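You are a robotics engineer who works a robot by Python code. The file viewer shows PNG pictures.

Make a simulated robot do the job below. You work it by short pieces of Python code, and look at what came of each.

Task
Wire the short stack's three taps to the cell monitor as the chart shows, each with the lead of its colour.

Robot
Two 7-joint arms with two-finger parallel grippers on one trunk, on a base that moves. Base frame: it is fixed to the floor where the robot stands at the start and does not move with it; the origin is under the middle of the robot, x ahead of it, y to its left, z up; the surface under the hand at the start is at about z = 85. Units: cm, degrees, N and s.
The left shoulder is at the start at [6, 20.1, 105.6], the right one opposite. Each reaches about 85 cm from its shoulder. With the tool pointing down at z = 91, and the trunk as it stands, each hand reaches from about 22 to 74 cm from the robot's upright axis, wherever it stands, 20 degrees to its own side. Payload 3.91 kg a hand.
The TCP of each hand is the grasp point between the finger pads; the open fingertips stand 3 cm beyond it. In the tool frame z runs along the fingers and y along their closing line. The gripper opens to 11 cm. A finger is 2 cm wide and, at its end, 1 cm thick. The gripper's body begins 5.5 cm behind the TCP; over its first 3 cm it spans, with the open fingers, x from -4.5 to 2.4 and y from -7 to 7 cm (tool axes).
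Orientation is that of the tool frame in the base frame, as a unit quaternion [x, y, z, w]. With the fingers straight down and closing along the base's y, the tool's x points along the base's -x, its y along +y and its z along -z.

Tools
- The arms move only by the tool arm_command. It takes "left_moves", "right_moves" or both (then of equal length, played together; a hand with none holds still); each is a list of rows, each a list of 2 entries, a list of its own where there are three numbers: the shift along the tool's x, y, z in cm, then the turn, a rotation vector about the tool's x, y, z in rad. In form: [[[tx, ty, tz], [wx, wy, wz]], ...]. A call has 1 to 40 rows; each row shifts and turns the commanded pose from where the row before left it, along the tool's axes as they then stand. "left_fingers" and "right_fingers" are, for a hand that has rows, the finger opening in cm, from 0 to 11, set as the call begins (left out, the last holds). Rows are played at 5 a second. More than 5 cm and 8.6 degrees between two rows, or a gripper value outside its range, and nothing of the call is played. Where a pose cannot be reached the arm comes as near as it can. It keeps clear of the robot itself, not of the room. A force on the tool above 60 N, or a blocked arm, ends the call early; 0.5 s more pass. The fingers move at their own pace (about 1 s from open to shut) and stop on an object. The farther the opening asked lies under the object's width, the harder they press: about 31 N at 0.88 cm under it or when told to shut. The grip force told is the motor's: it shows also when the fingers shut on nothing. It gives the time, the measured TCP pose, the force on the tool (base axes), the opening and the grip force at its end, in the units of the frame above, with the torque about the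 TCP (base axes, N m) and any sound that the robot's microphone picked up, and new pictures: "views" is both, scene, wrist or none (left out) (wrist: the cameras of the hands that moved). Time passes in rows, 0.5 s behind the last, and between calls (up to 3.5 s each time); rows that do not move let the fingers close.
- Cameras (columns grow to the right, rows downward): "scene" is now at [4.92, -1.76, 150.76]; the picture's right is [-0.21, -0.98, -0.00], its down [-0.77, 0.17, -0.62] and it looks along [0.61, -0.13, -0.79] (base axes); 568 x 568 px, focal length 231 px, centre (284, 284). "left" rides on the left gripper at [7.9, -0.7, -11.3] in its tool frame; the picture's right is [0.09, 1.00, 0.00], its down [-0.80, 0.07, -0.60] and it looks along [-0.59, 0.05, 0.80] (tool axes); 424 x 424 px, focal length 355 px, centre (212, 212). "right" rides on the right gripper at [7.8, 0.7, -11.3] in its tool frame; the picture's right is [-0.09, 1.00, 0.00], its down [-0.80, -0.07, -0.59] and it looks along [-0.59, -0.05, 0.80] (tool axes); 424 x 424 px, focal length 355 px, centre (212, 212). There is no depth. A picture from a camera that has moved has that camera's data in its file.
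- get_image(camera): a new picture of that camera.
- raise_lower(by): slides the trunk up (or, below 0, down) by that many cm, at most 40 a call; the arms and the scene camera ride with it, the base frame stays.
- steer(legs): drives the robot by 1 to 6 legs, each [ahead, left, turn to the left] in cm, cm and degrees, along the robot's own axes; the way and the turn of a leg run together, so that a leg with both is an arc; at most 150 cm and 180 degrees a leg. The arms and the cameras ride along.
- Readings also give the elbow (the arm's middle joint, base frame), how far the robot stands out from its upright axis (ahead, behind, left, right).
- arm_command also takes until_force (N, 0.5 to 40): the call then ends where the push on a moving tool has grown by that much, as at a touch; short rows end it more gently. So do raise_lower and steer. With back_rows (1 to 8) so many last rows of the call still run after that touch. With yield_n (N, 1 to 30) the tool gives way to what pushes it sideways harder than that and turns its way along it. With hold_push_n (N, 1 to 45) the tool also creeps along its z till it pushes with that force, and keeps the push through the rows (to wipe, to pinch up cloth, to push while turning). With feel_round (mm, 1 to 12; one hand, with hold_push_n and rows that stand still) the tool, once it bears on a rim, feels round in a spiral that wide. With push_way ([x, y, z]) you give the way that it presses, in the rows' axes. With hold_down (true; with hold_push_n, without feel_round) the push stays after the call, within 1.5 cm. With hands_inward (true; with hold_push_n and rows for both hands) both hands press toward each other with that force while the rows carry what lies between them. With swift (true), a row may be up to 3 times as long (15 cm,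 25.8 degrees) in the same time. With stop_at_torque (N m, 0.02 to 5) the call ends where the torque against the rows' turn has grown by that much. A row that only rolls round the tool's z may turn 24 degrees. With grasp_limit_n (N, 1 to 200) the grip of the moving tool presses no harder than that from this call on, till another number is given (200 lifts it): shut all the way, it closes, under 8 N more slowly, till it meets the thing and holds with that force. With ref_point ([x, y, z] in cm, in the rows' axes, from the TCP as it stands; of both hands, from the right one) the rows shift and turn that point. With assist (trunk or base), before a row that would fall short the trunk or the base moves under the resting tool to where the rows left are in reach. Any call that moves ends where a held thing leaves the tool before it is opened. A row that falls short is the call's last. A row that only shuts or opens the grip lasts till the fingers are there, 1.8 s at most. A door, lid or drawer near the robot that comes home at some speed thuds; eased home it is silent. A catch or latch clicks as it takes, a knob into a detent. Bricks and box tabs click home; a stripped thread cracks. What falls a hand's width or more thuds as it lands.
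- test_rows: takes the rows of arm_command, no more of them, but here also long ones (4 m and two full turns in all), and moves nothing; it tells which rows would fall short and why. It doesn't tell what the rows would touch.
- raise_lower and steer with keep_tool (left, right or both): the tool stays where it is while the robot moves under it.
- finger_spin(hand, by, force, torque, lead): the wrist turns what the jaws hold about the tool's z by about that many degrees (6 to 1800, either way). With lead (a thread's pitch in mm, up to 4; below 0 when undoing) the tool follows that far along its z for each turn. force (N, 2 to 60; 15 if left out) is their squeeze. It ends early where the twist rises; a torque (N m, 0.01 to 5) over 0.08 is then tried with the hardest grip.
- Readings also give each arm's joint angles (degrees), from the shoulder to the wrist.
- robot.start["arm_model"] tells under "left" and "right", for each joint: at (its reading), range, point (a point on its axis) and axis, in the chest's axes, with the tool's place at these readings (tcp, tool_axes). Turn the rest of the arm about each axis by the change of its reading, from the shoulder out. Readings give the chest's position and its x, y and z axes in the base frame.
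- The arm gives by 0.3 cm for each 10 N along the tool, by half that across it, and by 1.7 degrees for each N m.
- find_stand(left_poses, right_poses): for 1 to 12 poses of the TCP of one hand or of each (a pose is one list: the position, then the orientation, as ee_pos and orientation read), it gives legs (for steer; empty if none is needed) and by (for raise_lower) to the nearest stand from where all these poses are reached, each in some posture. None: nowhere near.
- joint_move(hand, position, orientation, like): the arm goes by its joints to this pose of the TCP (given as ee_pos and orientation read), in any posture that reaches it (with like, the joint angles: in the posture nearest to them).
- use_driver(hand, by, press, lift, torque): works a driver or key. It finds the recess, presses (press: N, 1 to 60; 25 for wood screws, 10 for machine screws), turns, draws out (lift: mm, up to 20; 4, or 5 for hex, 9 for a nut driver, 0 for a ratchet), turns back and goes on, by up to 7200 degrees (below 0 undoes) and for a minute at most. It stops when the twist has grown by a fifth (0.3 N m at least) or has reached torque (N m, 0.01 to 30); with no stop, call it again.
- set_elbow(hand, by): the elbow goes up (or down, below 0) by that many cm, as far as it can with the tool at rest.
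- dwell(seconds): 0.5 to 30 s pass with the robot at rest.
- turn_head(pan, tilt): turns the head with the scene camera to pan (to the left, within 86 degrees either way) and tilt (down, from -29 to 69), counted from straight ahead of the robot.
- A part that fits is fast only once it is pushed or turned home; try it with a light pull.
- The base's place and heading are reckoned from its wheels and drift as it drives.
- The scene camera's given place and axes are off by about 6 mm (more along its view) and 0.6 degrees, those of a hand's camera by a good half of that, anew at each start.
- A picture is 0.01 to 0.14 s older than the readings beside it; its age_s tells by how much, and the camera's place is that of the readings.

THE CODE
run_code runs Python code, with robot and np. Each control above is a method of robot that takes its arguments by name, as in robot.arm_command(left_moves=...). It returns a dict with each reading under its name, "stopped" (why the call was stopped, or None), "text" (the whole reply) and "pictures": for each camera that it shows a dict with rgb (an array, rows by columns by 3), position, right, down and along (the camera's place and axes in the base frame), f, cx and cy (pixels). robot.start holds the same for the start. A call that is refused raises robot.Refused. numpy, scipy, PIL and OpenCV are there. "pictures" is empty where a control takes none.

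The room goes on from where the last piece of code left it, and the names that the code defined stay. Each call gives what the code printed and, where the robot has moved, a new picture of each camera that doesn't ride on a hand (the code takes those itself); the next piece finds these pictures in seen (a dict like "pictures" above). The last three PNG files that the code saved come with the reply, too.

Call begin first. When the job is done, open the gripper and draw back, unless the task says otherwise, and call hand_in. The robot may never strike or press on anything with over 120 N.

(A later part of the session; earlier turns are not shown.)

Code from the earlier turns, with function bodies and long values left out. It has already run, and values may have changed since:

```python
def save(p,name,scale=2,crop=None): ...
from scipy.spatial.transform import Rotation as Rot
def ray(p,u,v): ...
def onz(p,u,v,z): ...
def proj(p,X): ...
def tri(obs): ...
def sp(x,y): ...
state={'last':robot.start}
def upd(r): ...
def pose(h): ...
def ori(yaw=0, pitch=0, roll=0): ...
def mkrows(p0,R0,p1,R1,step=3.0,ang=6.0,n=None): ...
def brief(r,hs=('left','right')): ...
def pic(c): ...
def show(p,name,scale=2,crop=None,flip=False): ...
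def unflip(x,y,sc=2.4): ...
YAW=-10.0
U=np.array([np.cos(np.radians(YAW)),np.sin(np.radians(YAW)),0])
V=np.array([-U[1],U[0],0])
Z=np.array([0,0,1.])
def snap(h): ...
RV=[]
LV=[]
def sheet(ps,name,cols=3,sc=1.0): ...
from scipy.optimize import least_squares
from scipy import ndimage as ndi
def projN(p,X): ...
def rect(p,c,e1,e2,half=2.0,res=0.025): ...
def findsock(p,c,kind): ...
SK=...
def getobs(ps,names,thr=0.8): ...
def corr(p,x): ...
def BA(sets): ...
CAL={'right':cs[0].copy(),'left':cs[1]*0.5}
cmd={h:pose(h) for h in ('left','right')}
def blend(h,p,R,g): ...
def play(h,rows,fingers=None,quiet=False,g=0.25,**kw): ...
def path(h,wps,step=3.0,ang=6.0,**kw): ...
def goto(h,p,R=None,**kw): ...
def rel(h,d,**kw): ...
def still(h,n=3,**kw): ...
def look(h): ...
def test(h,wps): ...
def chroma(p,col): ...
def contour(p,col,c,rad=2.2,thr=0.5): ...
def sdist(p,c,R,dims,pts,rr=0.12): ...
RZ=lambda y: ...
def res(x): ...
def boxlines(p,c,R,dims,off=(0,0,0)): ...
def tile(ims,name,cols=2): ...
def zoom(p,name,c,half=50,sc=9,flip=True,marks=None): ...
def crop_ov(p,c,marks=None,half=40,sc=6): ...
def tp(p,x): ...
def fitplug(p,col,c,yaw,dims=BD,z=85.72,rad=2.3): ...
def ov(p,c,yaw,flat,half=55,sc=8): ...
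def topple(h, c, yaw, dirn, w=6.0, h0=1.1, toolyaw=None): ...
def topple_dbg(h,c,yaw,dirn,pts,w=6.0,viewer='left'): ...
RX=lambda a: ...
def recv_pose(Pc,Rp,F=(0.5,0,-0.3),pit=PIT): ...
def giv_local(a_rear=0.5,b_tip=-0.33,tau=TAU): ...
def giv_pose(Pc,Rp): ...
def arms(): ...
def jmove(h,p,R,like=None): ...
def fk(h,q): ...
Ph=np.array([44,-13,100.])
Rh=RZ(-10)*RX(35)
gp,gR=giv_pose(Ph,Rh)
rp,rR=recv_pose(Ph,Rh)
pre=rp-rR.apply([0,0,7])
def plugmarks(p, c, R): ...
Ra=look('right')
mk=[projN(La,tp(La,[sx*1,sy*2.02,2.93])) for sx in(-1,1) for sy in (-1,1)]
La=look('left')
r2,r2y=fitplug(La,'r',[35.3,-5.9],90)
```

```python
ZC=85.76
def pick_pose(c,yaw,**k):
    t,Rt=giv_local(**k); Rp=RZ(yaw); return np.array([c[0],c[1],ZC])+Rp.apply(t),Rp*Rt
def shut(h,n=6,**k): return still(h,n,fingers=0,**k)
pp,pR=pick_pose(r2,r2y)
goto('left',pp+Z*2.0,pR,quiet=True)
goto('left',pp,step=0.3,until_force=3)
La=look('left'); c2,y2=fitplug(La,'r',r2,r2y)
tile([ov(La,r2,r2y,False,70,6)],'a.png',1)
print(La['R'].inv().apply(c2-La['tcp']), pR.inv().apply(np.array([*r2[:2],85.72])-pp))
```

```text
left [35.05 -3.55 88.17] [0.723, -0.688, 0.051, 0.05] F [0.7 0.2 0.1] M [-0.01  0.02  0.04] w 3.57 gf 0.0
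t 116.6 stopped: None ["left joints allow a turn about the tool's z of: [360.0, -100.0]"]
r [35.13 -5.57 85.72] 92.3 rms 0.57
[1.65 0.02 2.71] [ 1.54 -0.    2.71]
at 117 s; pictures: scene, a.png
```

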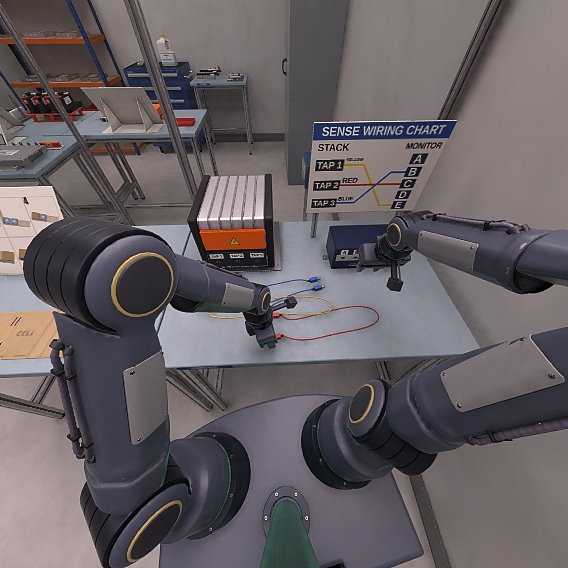

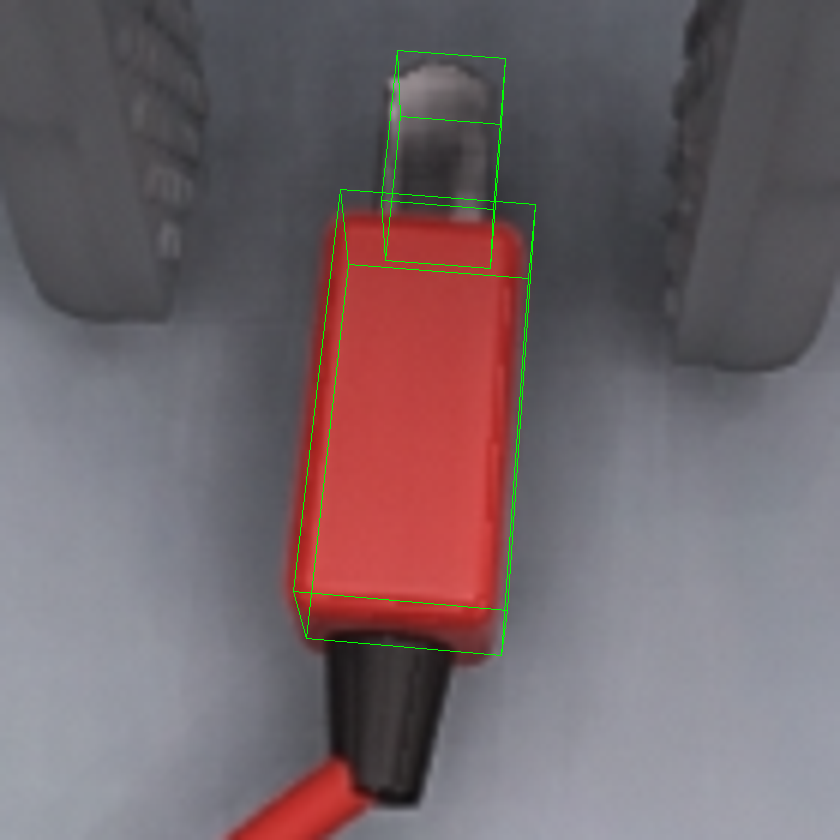

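```python
rel('left',RZ(r2y).apply([-0.1,0,0]),quiet=True)
shut('left',7)
L_a=look('left')
rel('left',[0,0,5],step=0.7)
L_b=look('left')
def intool(p,t,Rt):  # plug pose from the tool's pose in the plug frame
    Rp=p['R']*Rt.inv(); return p['tcp']-Rp.apply(t),Rp
def edgemarks(p,c,R): return plugmarks(p,c,R*RX(90))
ims=[]
for p in (L_a,L_b):
    c,Rp=intool(p,*giv_local()); ims.append(crop_ov(p,c,edgemarks(p,c,Rp),70,4))
tile(ims,'a.png')
```

```text
left [34.99 -3.6  88.21] [0.723, -0.688, 0.051, 0.049] F [-0.3 -0.3 -0.7] M [0.   0.   0.02] w 1.3 gf 30.9
t 119.0 stopped: None ["left joints allow a turn about the tool's z of: [360.0, -100.0]"]
left [34.99 -3.64 93.44] [0.723, -0.688, 0.051, 0.049] F [ 0.5 -0.2  0.3] M [ 0.04 -0.02  0.01] w 1.3 gf 31.5
t 121.0 stopped: None ["left joints allow a turn about the tool's z of: [360.0, -100.0]"]
at 121 s; pictures: scene, a.png
```

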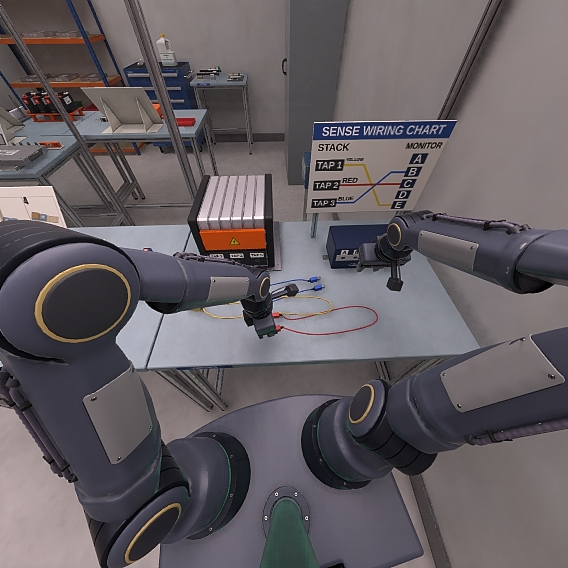

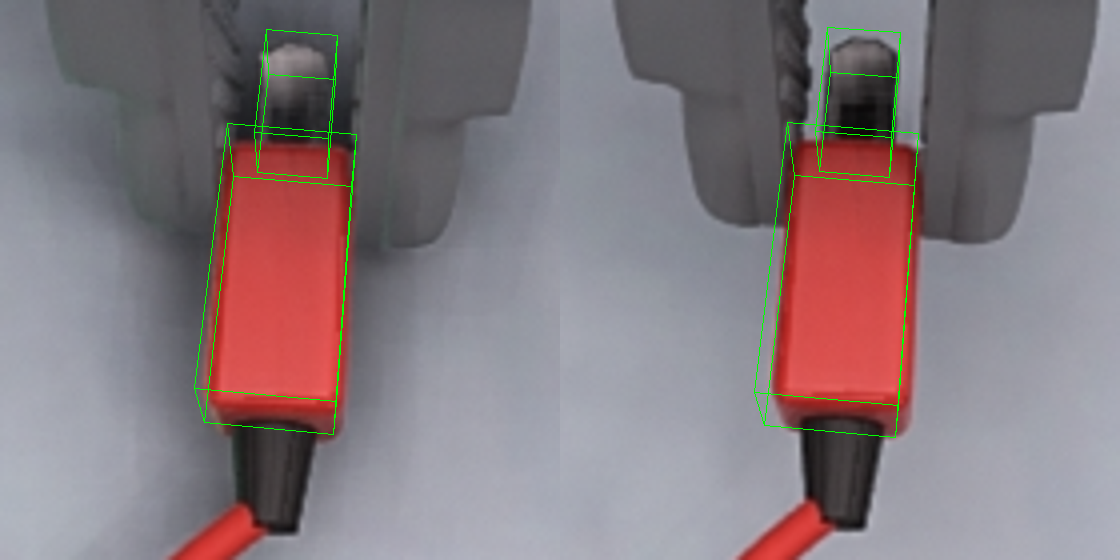

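```python
path('left',[(np.array([40,-8,99.]),ori(40,-8)),(np.array([45,-11,101.]),ori(-10,-8)),(gp,gR)],step=2,ang=5)
goto('right',pre,rR,fingers=3.6,quiet=True)
goto('right',rp-rR.apply([0,0,2.5]),step=0.5,until_force=3)
Ra=look('right');La=look('left')
tile([zoom(Ra,None,projN(Ra,Ph),90,3,marks=plugmarks(Ra,Ph,Rh)),zoom(La,None,projN(La,Ph),90,3,marks=plugmarks(La,Ph,Rh))],'a.png')
show(Ra,'r.png',2,flip=True)
arms()
```

```text
left [ 46.33 -11.36 101.26] [0.109, 0.878, -0.454, -0.103] F [ 0.6 -0.1 -1.2] M [-0.01  0.04  0.01] w 1.3 gf 30.9
t 128.1 stopped: None ["left joints allow a turn about the tool's z of: [220.0, -190.0]"]
right [ 40.54 -14.74 103.16] [0.158, 0.911, 0.269, 0.27] F [-0.5  0.2 -0.2] M [0.02 0.01 0.01] w 3.63 gf 0.0
t 132.6 stopped: None ["right joints allow a turn about the tool's z of: [180.0, -160.0]"]
left [0.6, 54.3, 35.1, 82.2, 11.3, 53.3, 4.6] elbow [33.7, 27.21, 124.29]
right [18.7, -0.3, 22.6, 133.3, 27.6, 12.2, -8.1] elbow [5.81, -31.63, 137.38]
out [57.3, 28.7, 34.9, 38.3] chest [0.13, -0.04, 105.49] base [0.06, -0.07, 0.2]
at 133 s; pictures: scene, a.png, r.png
```

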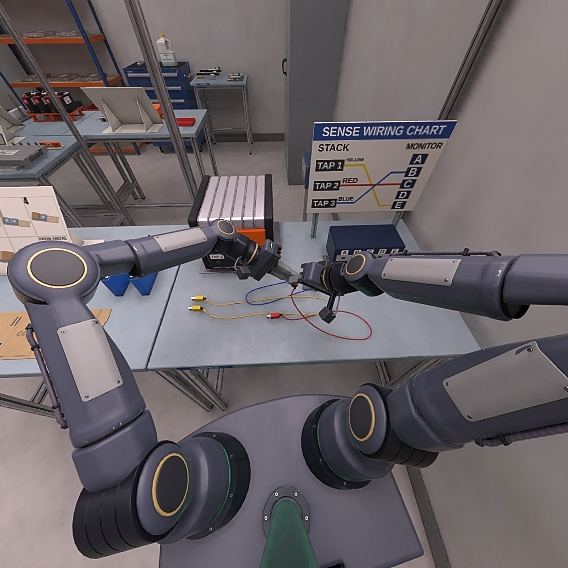

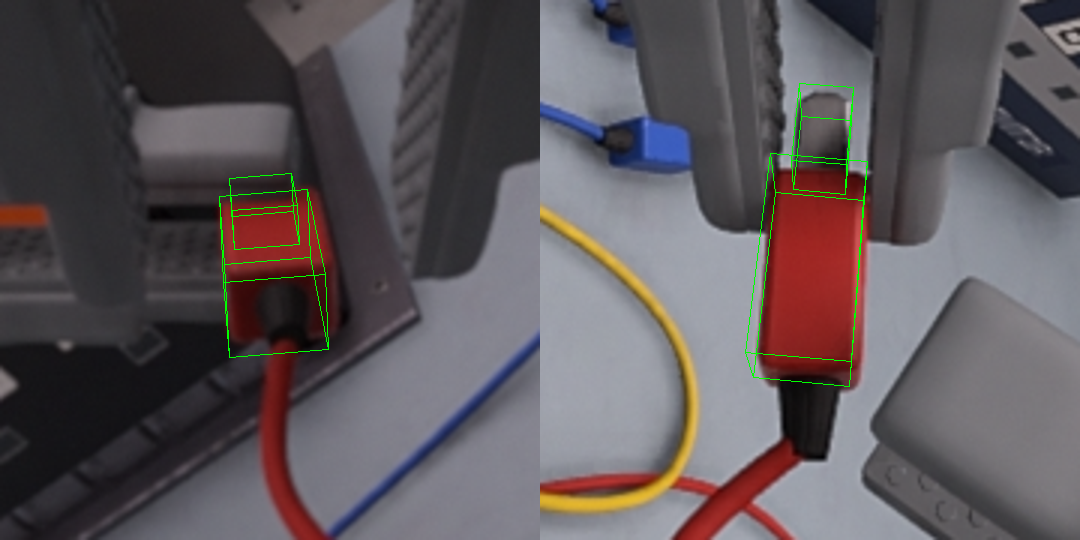

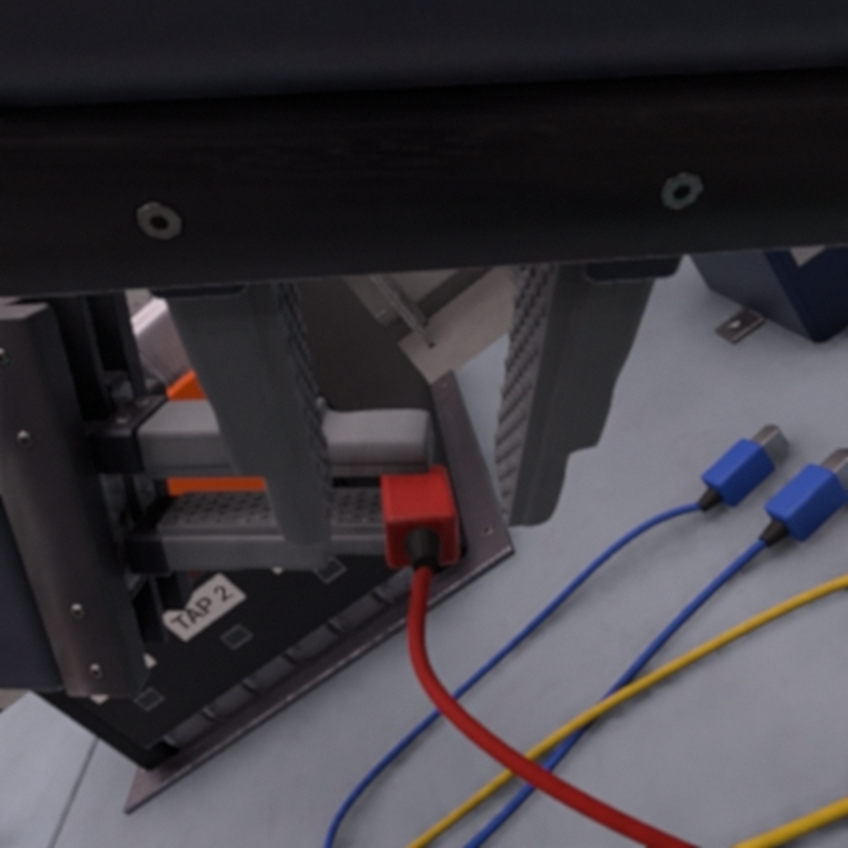

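```python
goto('right',rp+Rh.apply([-0.05,-0.08,0.05]),step=0.3,until_force=3)
still('right',3,fingers=2.2,quiet=True)
R_a=look('right')
r=shut('right',6); brief(r,('left',))
Ra=look('right');La=look('left')
tile([zoom(R_a,None,projN(R_a,Ph),60,4),zoom(Ra,None,projN(Ra,Ph),60,4),zoom(La,None,projN(La,Ph),80,3)],'a.png',3)
```

```text
right [ 42.11 -13.74 101.47] [0.158, 0.911, 0.269, 0.269] F [-0.4  0.1  0. ] M [0.02 0.02 0.  ] w 3.63 gf 0.0
t 134.9 stopped: None ["right joints allow a turn about the tool's z of: [210.0, -260.0]"]
right [ 42.07 -13.89 101.47] [0.158, 0.91, 0.268, 0.274] F [ 0.3  0.1 -0.1] M [ 0.   -0.02  0.01] w 1.58 gf 30.8
t 137.8 stopped: None ["right joints allow a turn about the tool's z of: [210.0, -260.0]"]
left [ 46.33 -11.35 101.26] [0.109, 0.879, -0.453, -0.103] F [ 0.3 -1.7 -1. ] M [0.02 0.02 0.03] w 1.3 gf 31.3
t 137.8 stopped: None ["right joints allow a turn about the tool's z of: [210.0, -260.0]"]
at 138 s; pictures: scene, a.png
```

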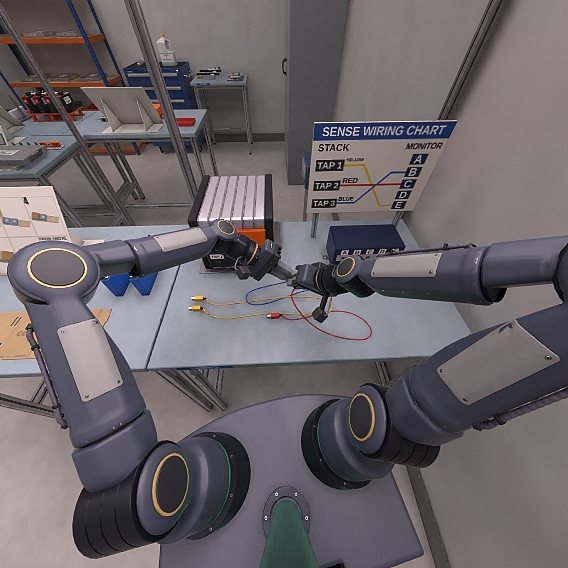

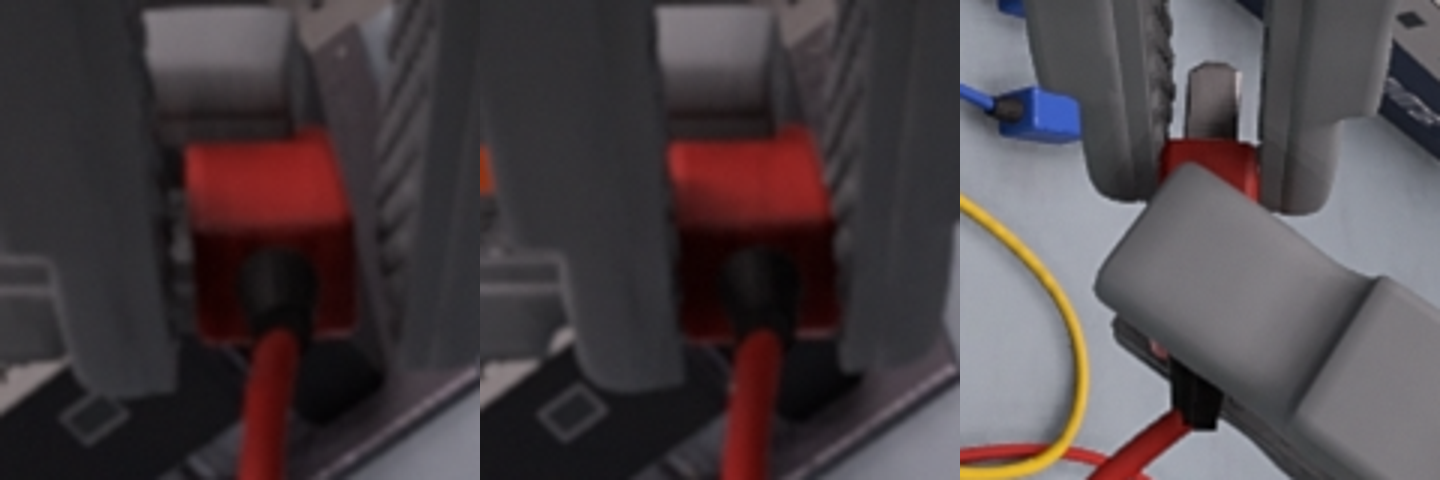

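```python
still('left',4,fingers=4.0,quiet=True)
goto('left',gp+Rh.apply([0.8,3.0,0]),step=0.7,until_force=4)
Ra=look('right');La=look('left')
def plugmarks(p,c,R):
    return boxlines(p,c,R,[2.75,1.6,1.32])+boxlines(p,c,R,[1.25,1.17,0.8],[2.0,0,0])
tile([zoom(Ra,None,projN(Ra,Ph),50,6),zoom(La,None,projN(La,Ph),75,4),zoom(Ra,None,projN(Ra,Ph),50,6,marks=plugmarks(Ra,Ph,Rh)),zoom(La,None,projN(La,Ph),75,4,marks=plugmarks(La,Ph,Rh))],'a.png',2)
brief(state['last'])
```

```text
left [ 47.27  -9.15 103.13] [0.109, 0.879, -0.453, -0.103] F [ 0.4  0.6 -1.1] M [ 0.01 -0.02 -0.05] w 3.99 gf 0.0
t 141.0 stopped: None ["left joints allow a turn about the tool's z of: [220.0, -190.0]"]
left [ 47.27  -9.15 103.13] [0.109, 0.879, -0.453, -0.103] F [ 0.4  0.6 -1.1] M [ 0.01 -0.02 -0.05] w 3.99 gf 0.0
right [ 42.07 -13.9  101.45] [0.158, 0.91, 0.268, 0.273] F [-0.6 -0.5 -0.2] M [-0.02 -0.01 -0.02] w 1.58 gf 30.4
t 141.0 stopped: None ["left joints allow a turn about the tool's z of: [220.0, -190.0]"]
at 141 s; pictures: scene, a.png
```

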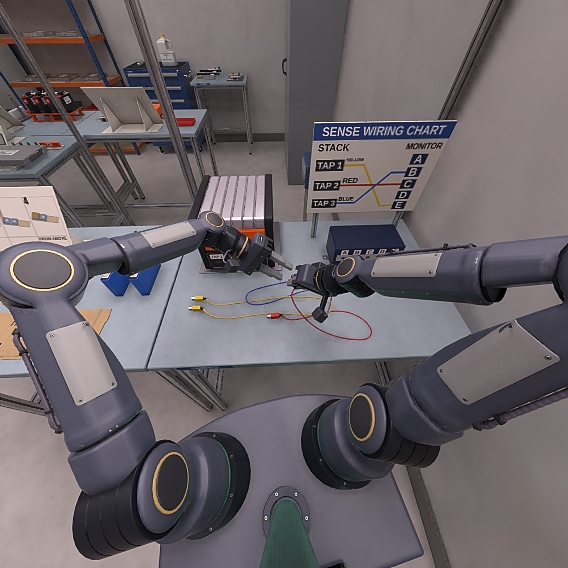

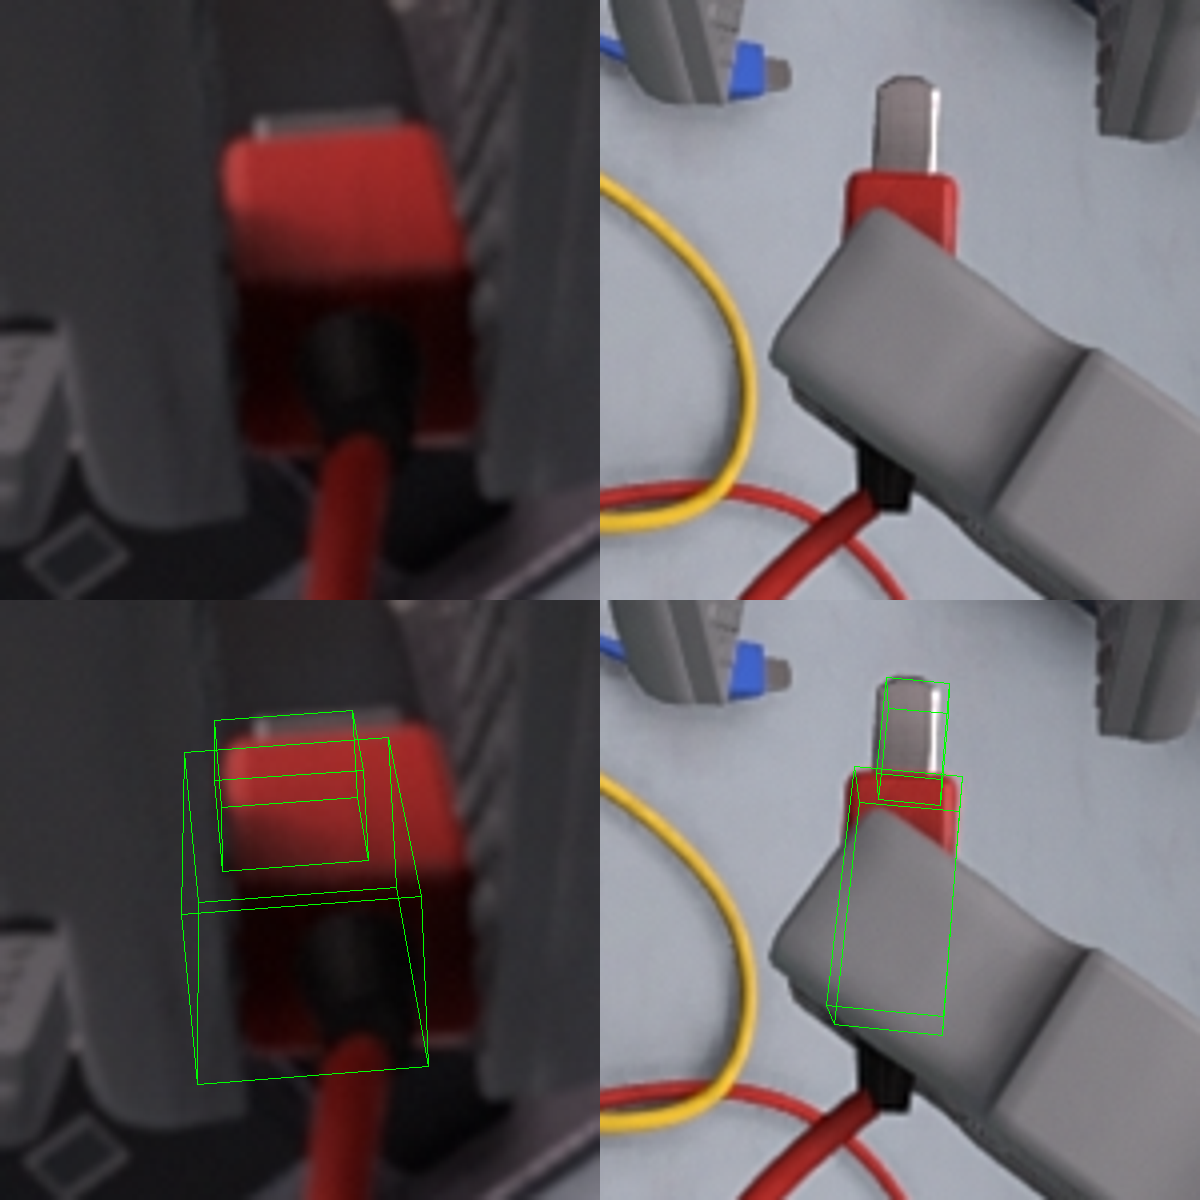

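```python
# fixed camera-in-tool transforms (averaged over many pictures)
def camtool(ps):
    t=np.mean([p['R'].inv().apply(p['position']-p['tcp']) for p in ps],0)
    M=Rot.from_matrix([p['R'].inv().as_matrix()@np.array([p['right'],p['down'],p['along']]).T for p in ps]).mean().as_matrix()
    return t,M
CT={}
for h,ps,nom in (('right',RV,[7.85,0.68,-11.26]),('left',LV,[7.85,-0.68,-11.3])):
    t,M=camtool(ps); print(h,t)
    q=corr(dict(position=np.array(nom),right=M[:,0],down=M[:,1],along=M[:,2],f=354.7,cx=212.,cy=212.),CAL[h]); CT[h]=q; print(q['position'])
def toolcam(p):
    q=dict(CT[p['hand']]); q['rgb']=p['rgb']; return q
def zmap(p,c,half,sc,ox=0,oy=0):
    uv=projN(p,c); u0,v0=int(round(uv[0]-half)),int(round(uv[1]-half)); N=2*half*sc
    return lambda x,y:(u0+(N-(x-ox))/sc,v0+(N-(y-oy))/sc)
def on_tool_plane(p,uv,y,T):
    o,d=ray(p,*uv); o=T[1].inv().apply(o-T[0]); d=T[1].inv().apply(d); return o+d*(y-o[1])/d[1]
T=(Ra['tcp'],Ra['R']); m=zmap(La,Ph,75,4,600,0)
tip=on_tool_plane(La,m(907.5,76),0.585,T); root=on_tool_plane(La,m(904,172),0.585,T); rl=on_tool_plane(La,m(886,460),0,T)
print(tip,root,rl)
ax=(tip+root)/2-rl; ax[1]=0; ax/=np.linalg.norm(ax); print(ax,np.degrees(np.arctan2(ax[2],-ax[0])))
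def inhand(tip,pit):
    # tip: nose tip in the tool frame; pit: tool pitch at which the plug is level
    Rp=ori(0,pit).inv(); return np.array([tip[0],0,tip[2]])-Rp.apply([2.625,0,0]),Rp
pit=np.degrees(np.arctan2(ax[2],-ax[0])); c,Rp=inhand(tip,pit); print(c)
q=toolcam(Ra); zoom(q,'a.png',projN(q,c),50,8,marks=plugmarks(q,c,Rp))
```

```text
right [  7.9    0.63 -11.17]
[  7.9    0.52 -10.81]
left [  7.77  -0.56 -11.39]
[  8.05  -0.63 -11.2 ]
[-2.84  0.59  4.01] [-1.8   0.59  3.31] [0.97 0.   1.59]
[-0.85  0.    0.53] 32.201403961968644
[-0.62  0.    2.61]
at 141 s; pictures: a.png
```

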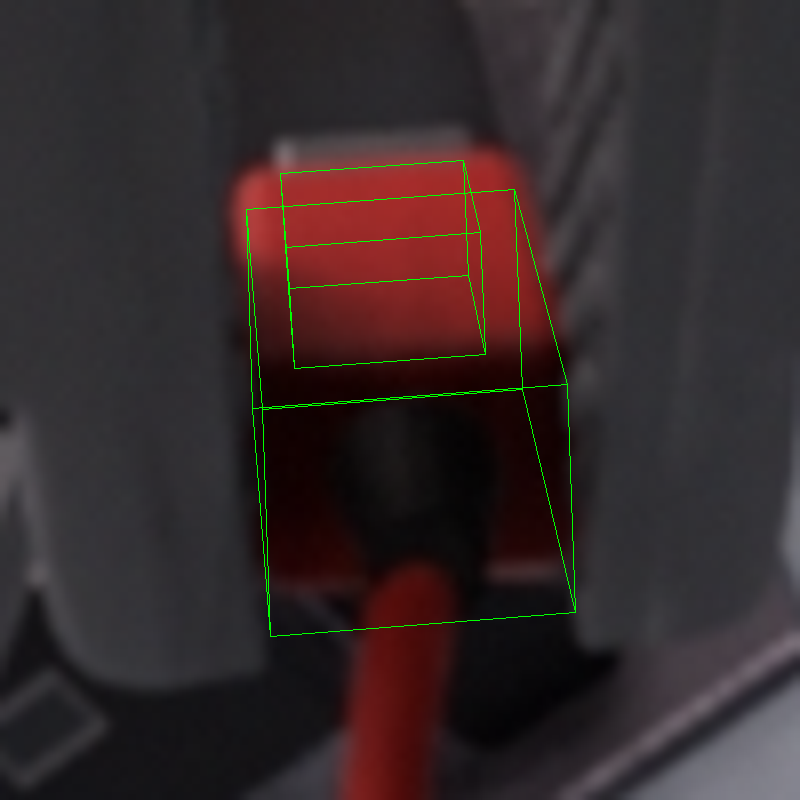

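```python
def topedge(q,col,c,Rp):
    # shift along the plug's up axis that puts the body's front top edge on the colour boundary
    ch=chroma(q,col); ds=np.arange(-0.7,0.7,0.005); out=[]
    for b in np.linspace(-0.45,0.45,7):
        X=c+Rp.apply(np.stack([np.full_like(ds,1.34),np.full_like(ds,b),0.635+ds],1)); uv=projN(q,X)-0.5
        v=ndi.map_coordinates(ch,[uv[:,1],uv[:,0]],order=1)
        hi=np.median(v[:25]); lo=np.median(v[-25:]); 
        hi=np.percentile(v,85); k=np.where(v>(hi+lo)/2)[0].max(); out.append(ds[k])
    return float(np.median(out))
ds=topedge(q,'r',c,Rp); print(ds); c=c+Rp.apply([0,0,ds])
zoom(q,'a.png',projN(q,c),50,8,marks=plugmarks(q,c,Rp))
HOLD={'c':c,'R':Rp}
def ins_pose(name,gap,dv=0,dz=0):
    Rw=RZ(YAW); Pc=SK[name]-U*(gap+2.625)+V*dv+Z*dz
    R=Rw*HOLD['R'].inv(); return Pc-R.apply(HOLD['c']),R
goto('left',gp+Rh.apply([2,9,0]),quiet=True)
p5,R5=ins_pose('C',6); p2,_=ins_pose('C',2)
path('right',[(np.array([45,-28,99.]),ori(-10,30)*Rot.identity()),(p5+Z*1,R5),(p2,R5)],step=2,ang=5)
arms()
Ra=look('right');show(Ra,'r.png',2,flip=True)
```

```text
0.2850000000000009
right [ 49.92 -43.26  92.67] [0.084, 0.957, -0.024, 0.276] F [-0.3  0.2 -0.3] M [-0.03 -0.01 -0.04] w 1.58 gf 31.2
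t 147.0 stopped: None ["right joints allow a turn about the tool's z of: [260.0, -210.0]"]
left [5.7, 48.7, 35.4, 75.6, 11.8, 67.0, 4.6] elbow [31.36, 30.0, 125.67]
right [29.4, 23.2, 0.5, 105.5, -21.8, 12.1, -5.1] elbow [17.6, -36.98, 132.22]
out [60.4, 28.7, 38.2, 48.6] chest [0.16, -0.07, 105.49] base [0.06, -0.07, 0.2]
at 147 s; pictures: scene, a.png, r.png
```

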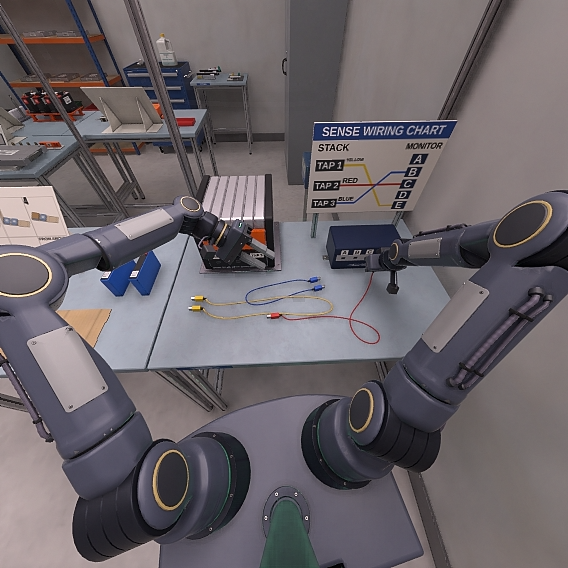

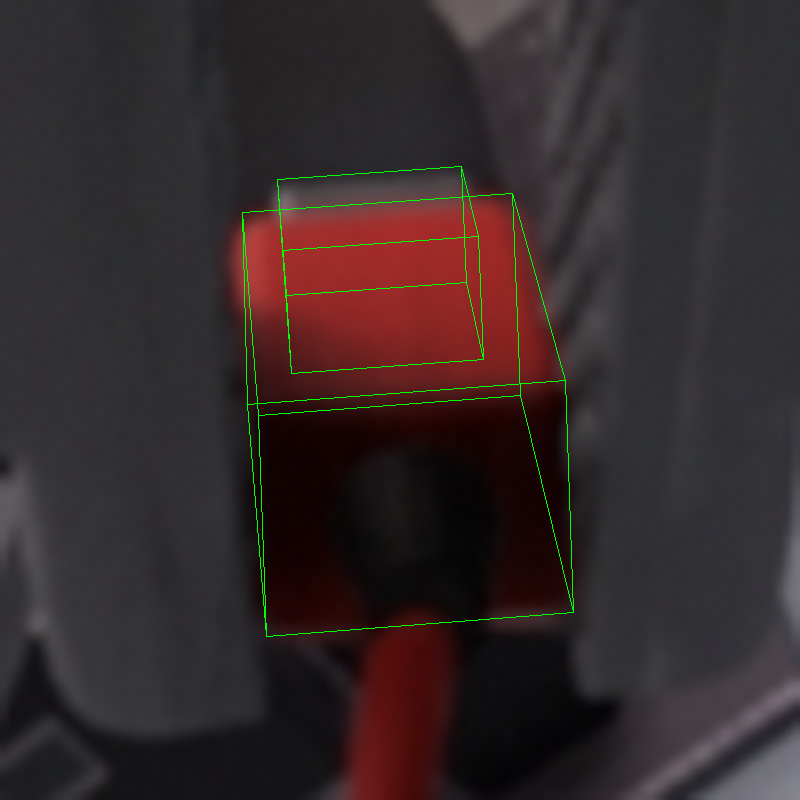

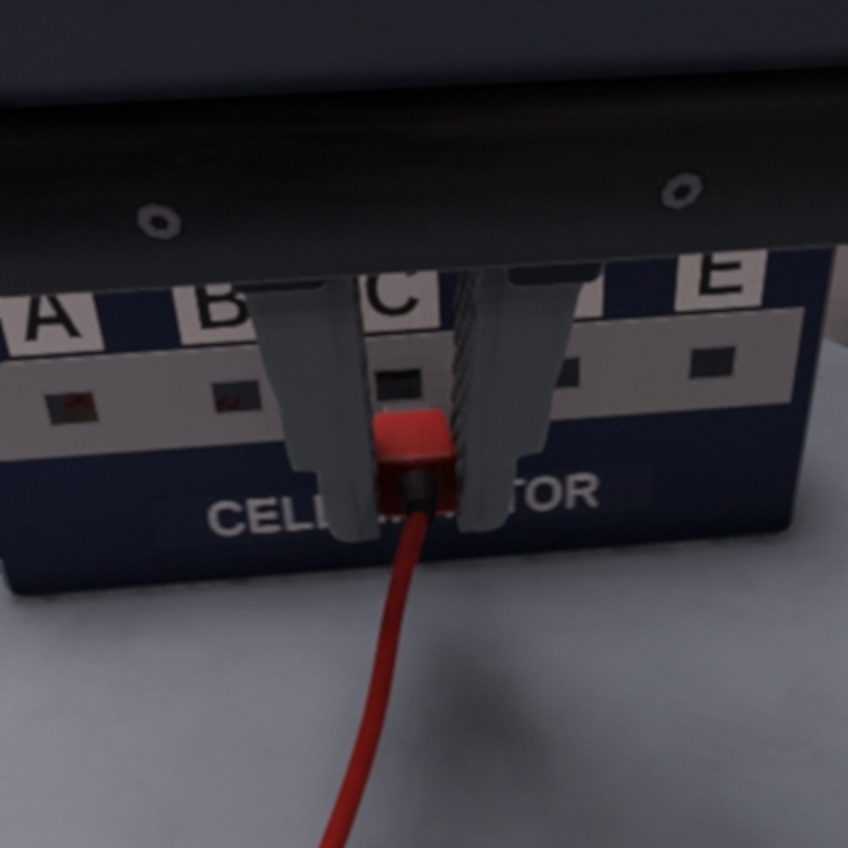

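```python
def UV(u,v,z): return U*u+V*v+Z*z
def worldcam(p,T):
    q=dict(CT[p['hand']]); q['rgb']=p['rgb']; q['position']=T[0]+T[1].apply(q['position'])
    for k in('right','down','along'): q[k]=T[1].apply(q[k])
    return q
def align(name,p=None,thr=None):
    p=p or look('right'); T=(p['cmd'][0],p['R']); q=worldcam(p,T)
    tap=name[0]=='T'; obs=[]
    for n in (['T1','T2','T3'] if tap else 'ABCDE'):
        uv=projN(q,SK[n])
        if not(12<uv[0]<412): continue
        uv,sc,_=findsock(q,SK[n],'tap' if tap else 'mon')
        if sc>(thr or (0.7 if tap else 0.88)): obs.append((n,uv))
        print(n,round(float(sc),2),end=' ')
    def res(d):
        out=[(projN(q,SK[n]-d[0]*U-d[1]*V-d[2]*Z)-uv)/(0.3 if n==name else 0.7) for n,uv in obs]
        return np.concatenate(out+[d/np.array([0.1,0.3,0.3])])
    s=least_squares(res,np.zeros(3)); d=s.x
    tipw=T[0]+T[1].apply(HOLD['c']+HOLD['R'].apply([2.625,0,0]))+d[0]*U+d[1]*V+d[2]*Z
    e=tipw-SK[name]; out=np.array([e@U,e@V,e[2]])
    print('| shift',d,'tip-socket (u,v,z)',out,'axis',(RZ(YAW).inv()*T[1]*HOLD['R']).as_euler('xyz',degrees=True))
    return out
e=align('C',Ra)
sv=(UV(55.5,-23,94.5),ori(-80,40))
test('left',[(UV(50,-10,102),ori(-60,30)),sv])
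```

```text
A 0.99 B 0.99 C 0.96 D 0.68 E 0.99 | shift [ 0.05 -0.08 -0.14] tip-socket (u,v,z) [-1.92 -0.1  -0.19] axis [ 0.02  0.03 -0.03]
every row is in reach
at 147 s; pictures: scene
```

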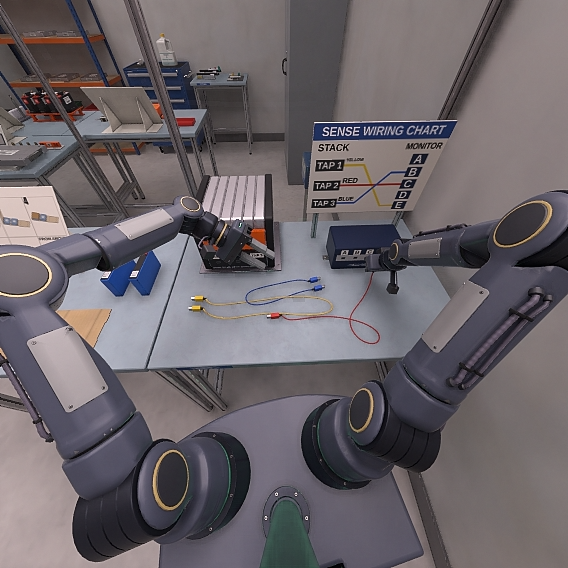

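```python
HOLD['c']=HOLD['c']+HOLD['R'].apply([0,0.03,0])
path('left',[(UV(50,-10,102),ori(-60,30)),sv],fingers=7,step=2.5)
rel('right',U*(-0.7-e[0])-V*(e[1]+0.03)-Z*e[2],step=0.4,until_force=4)
Ra=look('right'); e=align('C',Ra)
La=look('left')
zoom(Ra,'r.png',projN(Ra,SK['C']),50,8);zoom(La,'l.png',projN(La,SK['C']-U*1.5),60,8)
arms()
```

```text
left [ 50.58 -32.46  94.59] [0.605, 0.719, -0.217, 0.262] F [-0.4 -0.6  0.6] M [ 0.03 -0.02  0.03] w 7.01 gf 0.0
t 151.9 stopped: None ["left joints allow a turn about the tool's z of: [160.0, -240.0]"]
right [ 50.9  -43.24  92.98] [0.084, 0.957, -0.024, 0.276] F [-1.2  0.   0.4] M [-0.02  0.01  0.02] w 1.58 gf 31.5
t 153.2 stopped: None ["right joints allow a turn about the tool's z of: [250.0, -210.0]"]
A 0.99 B 0.99 C 0.63 D 0.87 E 0.99 | shift [-0.   -0.12 -0.1 ] tip-socket (u,v,z) [-0.78 -0.03  0.04] axis [ 0.02  0.03 -0.03]
left [-28.8, 76.7, 32.7, 54.5, -32.6, 37.8, -25.2] elbow [34.94, 8.04, 118.37]
right [28.5, 24.0, 0.4, 103.3, -21.7, 13.6, -4.7] elbow [18.14, -37.04, 132.11]
out [55.7, 28.7, 29.4, 48.7] chest [0.15, -0.18, 105.46] base [0.06, -0.07, 0.2]
at 153 s; pictures: scene, r.png, l.png
```

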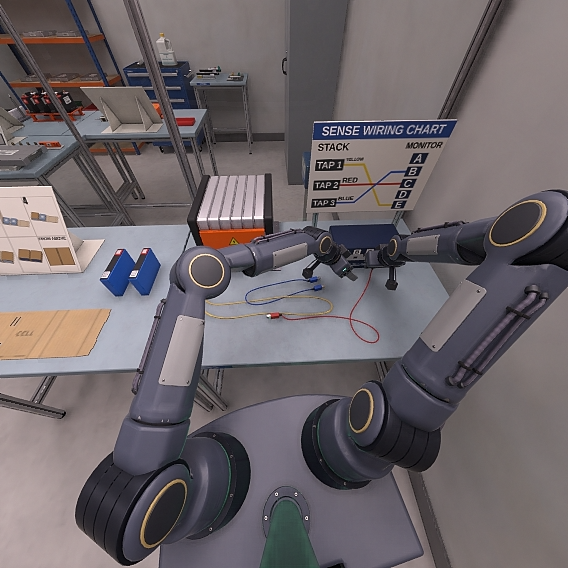

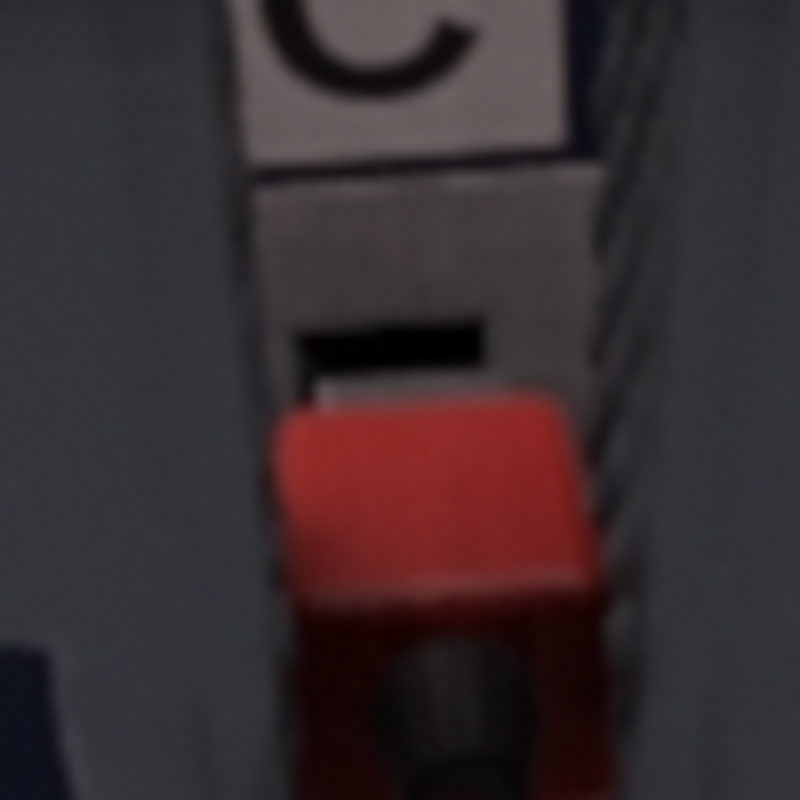

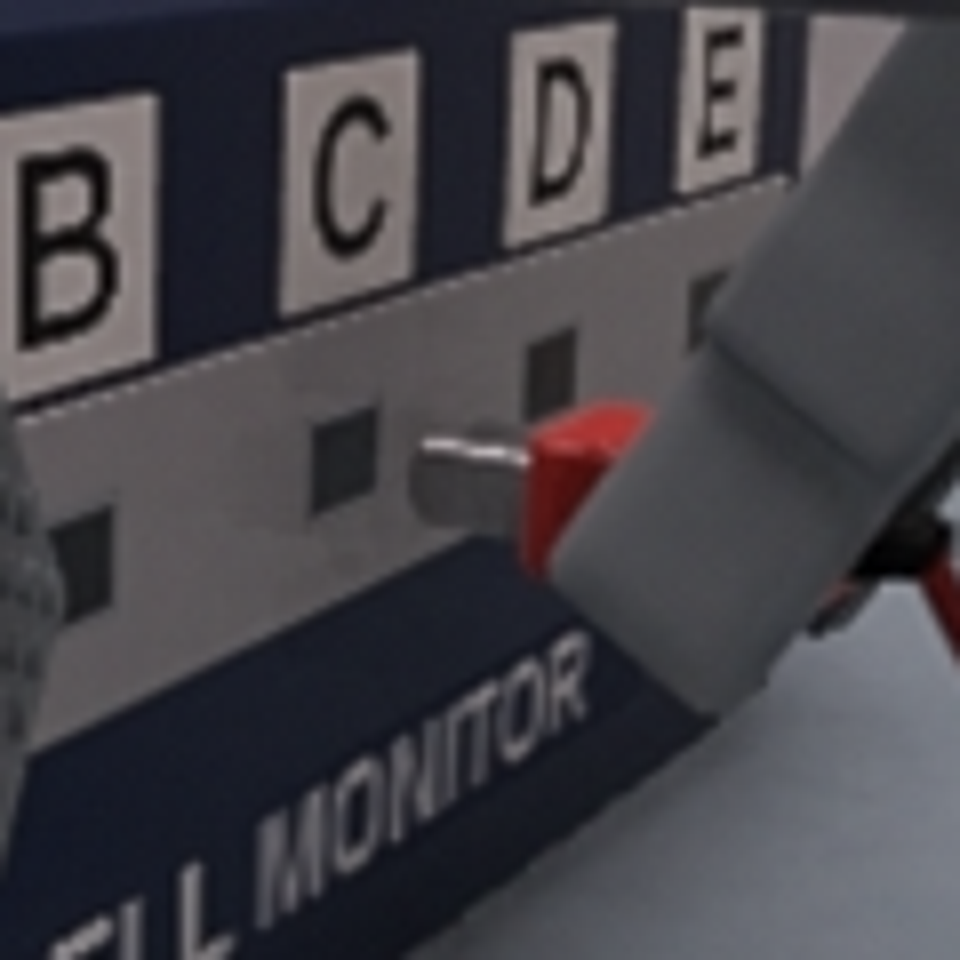

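```python
rel('right',V*0.05,quiet=True)
pstart=cmd['right'][0].copy()
r=rel('right',U*2.2,step=0.1,until_force=8)
print('travel',(pose('right')[0]-pstart)@U)
Ra=look('right');La=look('left')
tile([zoom(Ra,None,projN(Ra,SK['C']),50,6),zoom(La,None,projN(La,SK['C']-U*1.5),50,6)],'a.png')
```

```text
right [ 52.74 -43.6   92.81] [0.084, 0.958, -0.023, 0.272] F [-1.4 -0.2  0.9] M [-0.03  0.12 -0.03] w 1.58 gf 31.1
t 158.7 stopped: stopped in row 22 (right hand): the force on the tool changed by as much as was asked; the commanded pose now lies on the row's line, as far along as the tool got ["right joints allow a turn about the tool's z of: [250.0, -200.0]", "stopped in row 22 (right hand): the force on the tool changed by as much as was asked; the commanded pose now lies on the row's line, as far along as the tool got"]
travel 1.7865448754190412
at 159 s; pictures: scene, a.png
```

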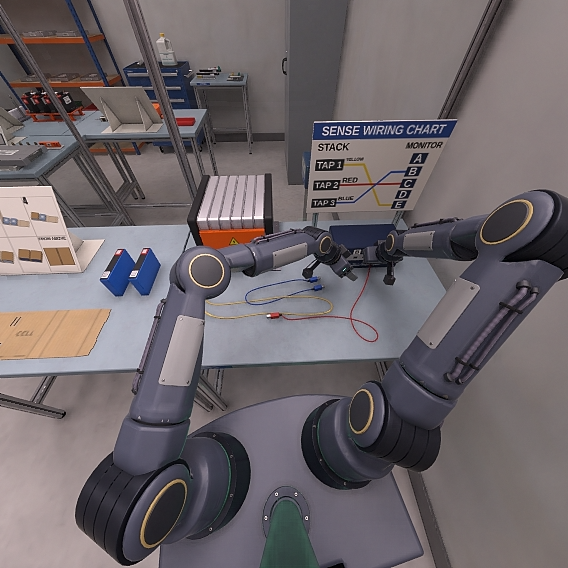

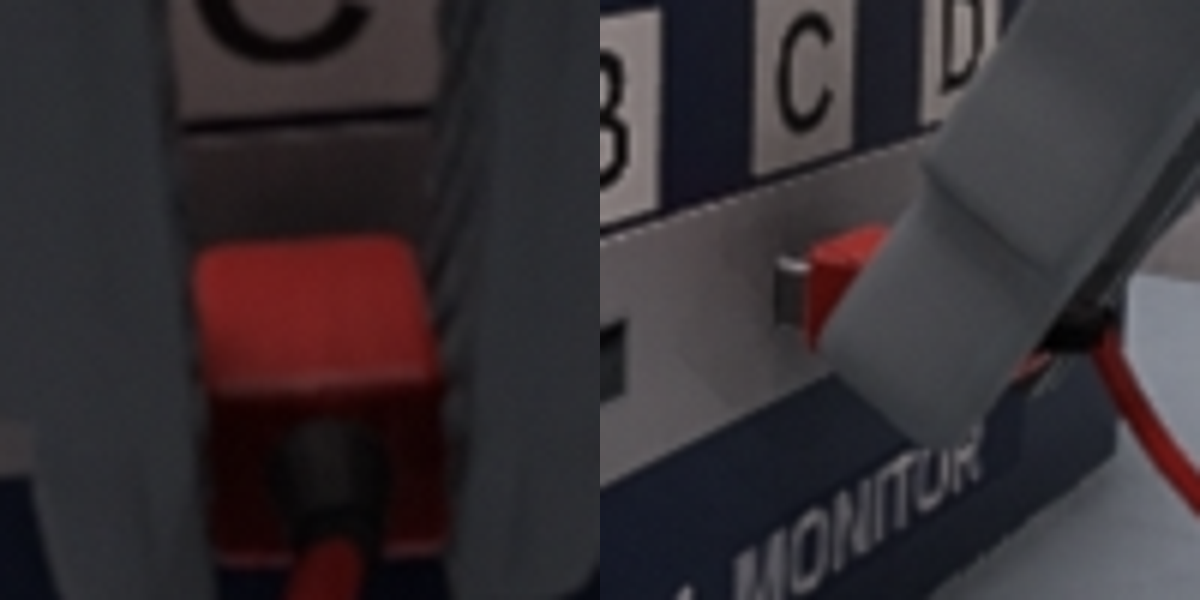

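```python
def uvz(x): x=np.array(x,float); return np.array([x@U,x@V,x[2]])
def extra(r): return [ln for ln in r['text'].split('\n') if not any(ln.startswith(k) for k in ('left','right','clock','trunk travel','robot x','stands out','chest','head pan'))]
def pushlog(n,d=0.1,fmax=22):
    for i in range(n):
        R=cmd['right'][1]
        r=play('right',[[list(map(float,R.inv().apply(U*d))),[0,0,0]]]+[[[0,0,0],[0,0,0]]]*2,quiet=True,g=0)
        F=uvz(r.get('right_mean force',r['right_contact_force']))
        print('cmd',round((cmd['right'][0]-pstart)@U,2),'pos',uvz(pose('right')[0]-pstart),'F',F,'M',uvz(r['right_moment']),extra(r))
        if abs(F[0])>fmax or r['stopped']: break
pushlog(12)
Ra=look('right');La=look('left')
tile([zoom(Ra,None,projN(Ra,SK['C']),50,6),zoom(La,None,projN(La,SK['C']-U*1.5),50,6)],'a.png')
```

```text
cmd 1.89 pos [ 1.79 -0.04 -0.17] F [-3.23 -0.32  0.33] M [ 0.02  0.17 -0.01] []
cmd 1.99 pos [ 1.79 -0.04 -0.17] F [-5.88 -0.46 -0.33] M [-0.03  0.19 -0.06] []
cmd 2.09 pos [ 1.8  -0.04 -0.16] F [-8.46  0.18  0.26] M [-0.03  0.19  0.  ] []
cmd 2.19 pos [ 1.84 -0.04 -0.16] F [-9.95 -0.45 -0.41] M [0.01 0.16 0.  ] []
cmd 2.29 pos [ 1.96 -0.04 -0.06] F [-10.59  -0.03   0.14] M [-0.02  0.28 -0.04] []
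cmd 2.39 pos [ 2.01 -0.03 -0.1 ] F [-8.85 -0.34  0.2 ] M [-0.03  0.23 -0.02] []
cmd 2.49 pos [ 2.05 -0.02 -0.1 ] F [-8.54  0.23 -0.61] M [-0.02  0.15  0.02] ['heard: snap']
cmd 2.59 pos [ 2.34 -0.11 -0.08] F [-9.8   0.08  0.42] M [-0.01  0.18  0.04] []
cmd 2.69 pos [ 2.34 -0.11 -0.08] F [-12.69   0.22   1.05] M [0.04 0.18 0.02] []
cmd 2.79 pos [ 2.34 -0.11 -0.08] F [-13.06   0.01   0.35] M [-0.01  0.17 -0.01] []
cmd 2.89 pos [ 2.34 -0.11 -0.07] F [-15.61   0.93   1.25] M [ 0.03  0.2  -0.01] []
cmd 2.99 pos [ 2.35 -0.1  -0.07] F [-18.04   0.95   1.3 ] M [0.01 0.16 0.04] []
at 167 s; pictures: scene, a.png
```

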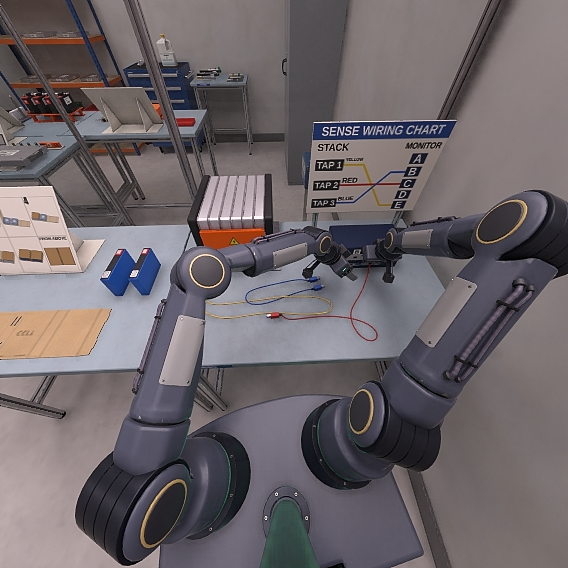

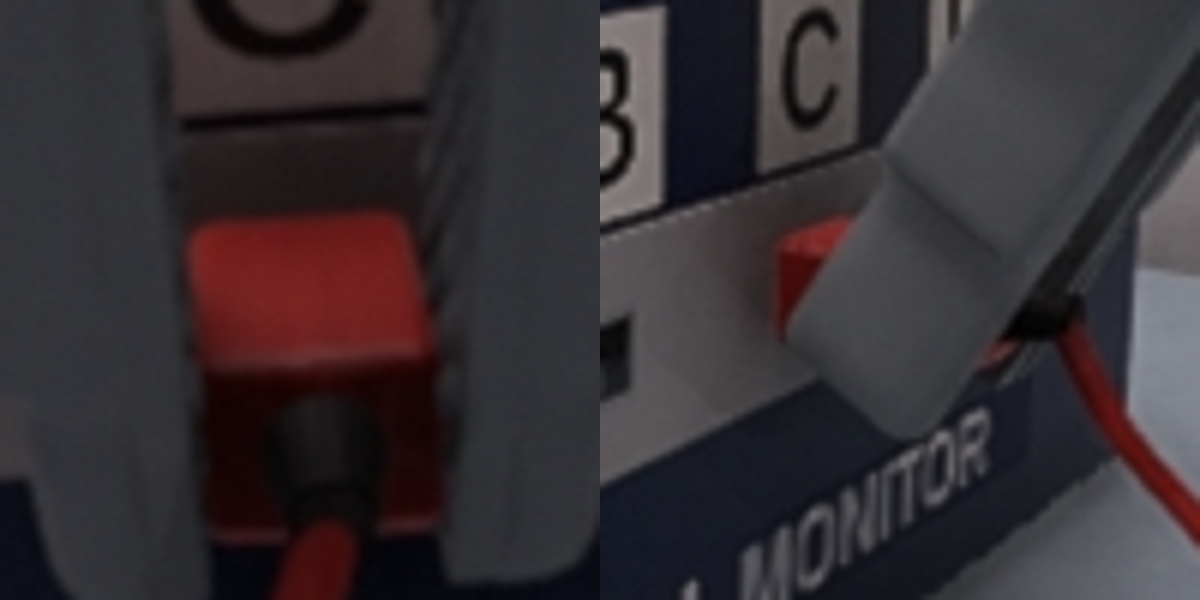

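```python
def pulltest():
    # ease off to no load, then pull with about 3 N
    F=uvz(still('right',3,quiet=True,g=0).get('right_mean force')); p0=pose('right')[0]
    R=cmd['right'][1]; step=lambda d:play('right',[[list(map(float,R.inv().apply(U*d))),[0,0,0]]]+[[[0,0,0],[0,0,0]]]*3,quiet=True,g=0)
    r=step(F[0]*0.028); F=uvz(r['right_mean force']); print('eased',F)
    for i in range(8):
        if F[0]>2.5: break
        r=step(-0.07); F=uvz(r['right_mean force']); print('pull',F,uvz(pose('right')[0]-p0),extra(r))
    r=step(F[0]*0.03); print('relaxed',uvz(r['right_mean force']))
def release():
    still('right',4,fingers=2.7,quiet=True)
    p,R=cmd['right']
    goto('right',p-R.apply([0,0,3.0]),step=0.5,until_force=4,quiet=True)
    goto('right',p-R.apply([0,0,6.5]),step=1.5)
pulltest(); release()
Ra=look('right');La=look('left')
tile([zoom(Ra,None,projN(Ra,SK['C']),75,4),zoom(La,None,projN(La,SK['C']-U*1.5),50,6)],'a.png')
```

```text
eased [-7.14 -0.77 -0.03]
pull [-5.72 -0.72 -0.17] [-0.01  0.01 -0.03] []
pull [-1.76 -1.34 -0.06] [-0.02  0.01 -0.04] []
pull [-0.58 -0.7  -0.3 ] [-0.01 -0.    0.  ] []
pull [ 1.3  -1.09 -5.71] [-0.01  0.01  0.01] []
pull [ 1.66 -0.79 -6.08] [-0.01  0.01  0.01] []
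pull [ 3.94 -1.16 -5.77] [-0.02  0.01  0.02] []
relaxed [ 1.62 -2.44 -5.72]
right [ 49.62 -43.03  98.64] [0.086, 0.957, -0.023, 0.276] F [-0.2  0.3  0.9] M [0.01 0.03 0.  ] w 2.73 gf 0.0
t 181.3 stopped: None ["right joints allow a turn about the tool's z of: [250.0, -200.0]"]
at 181 s; pictures: scene, a.png
```

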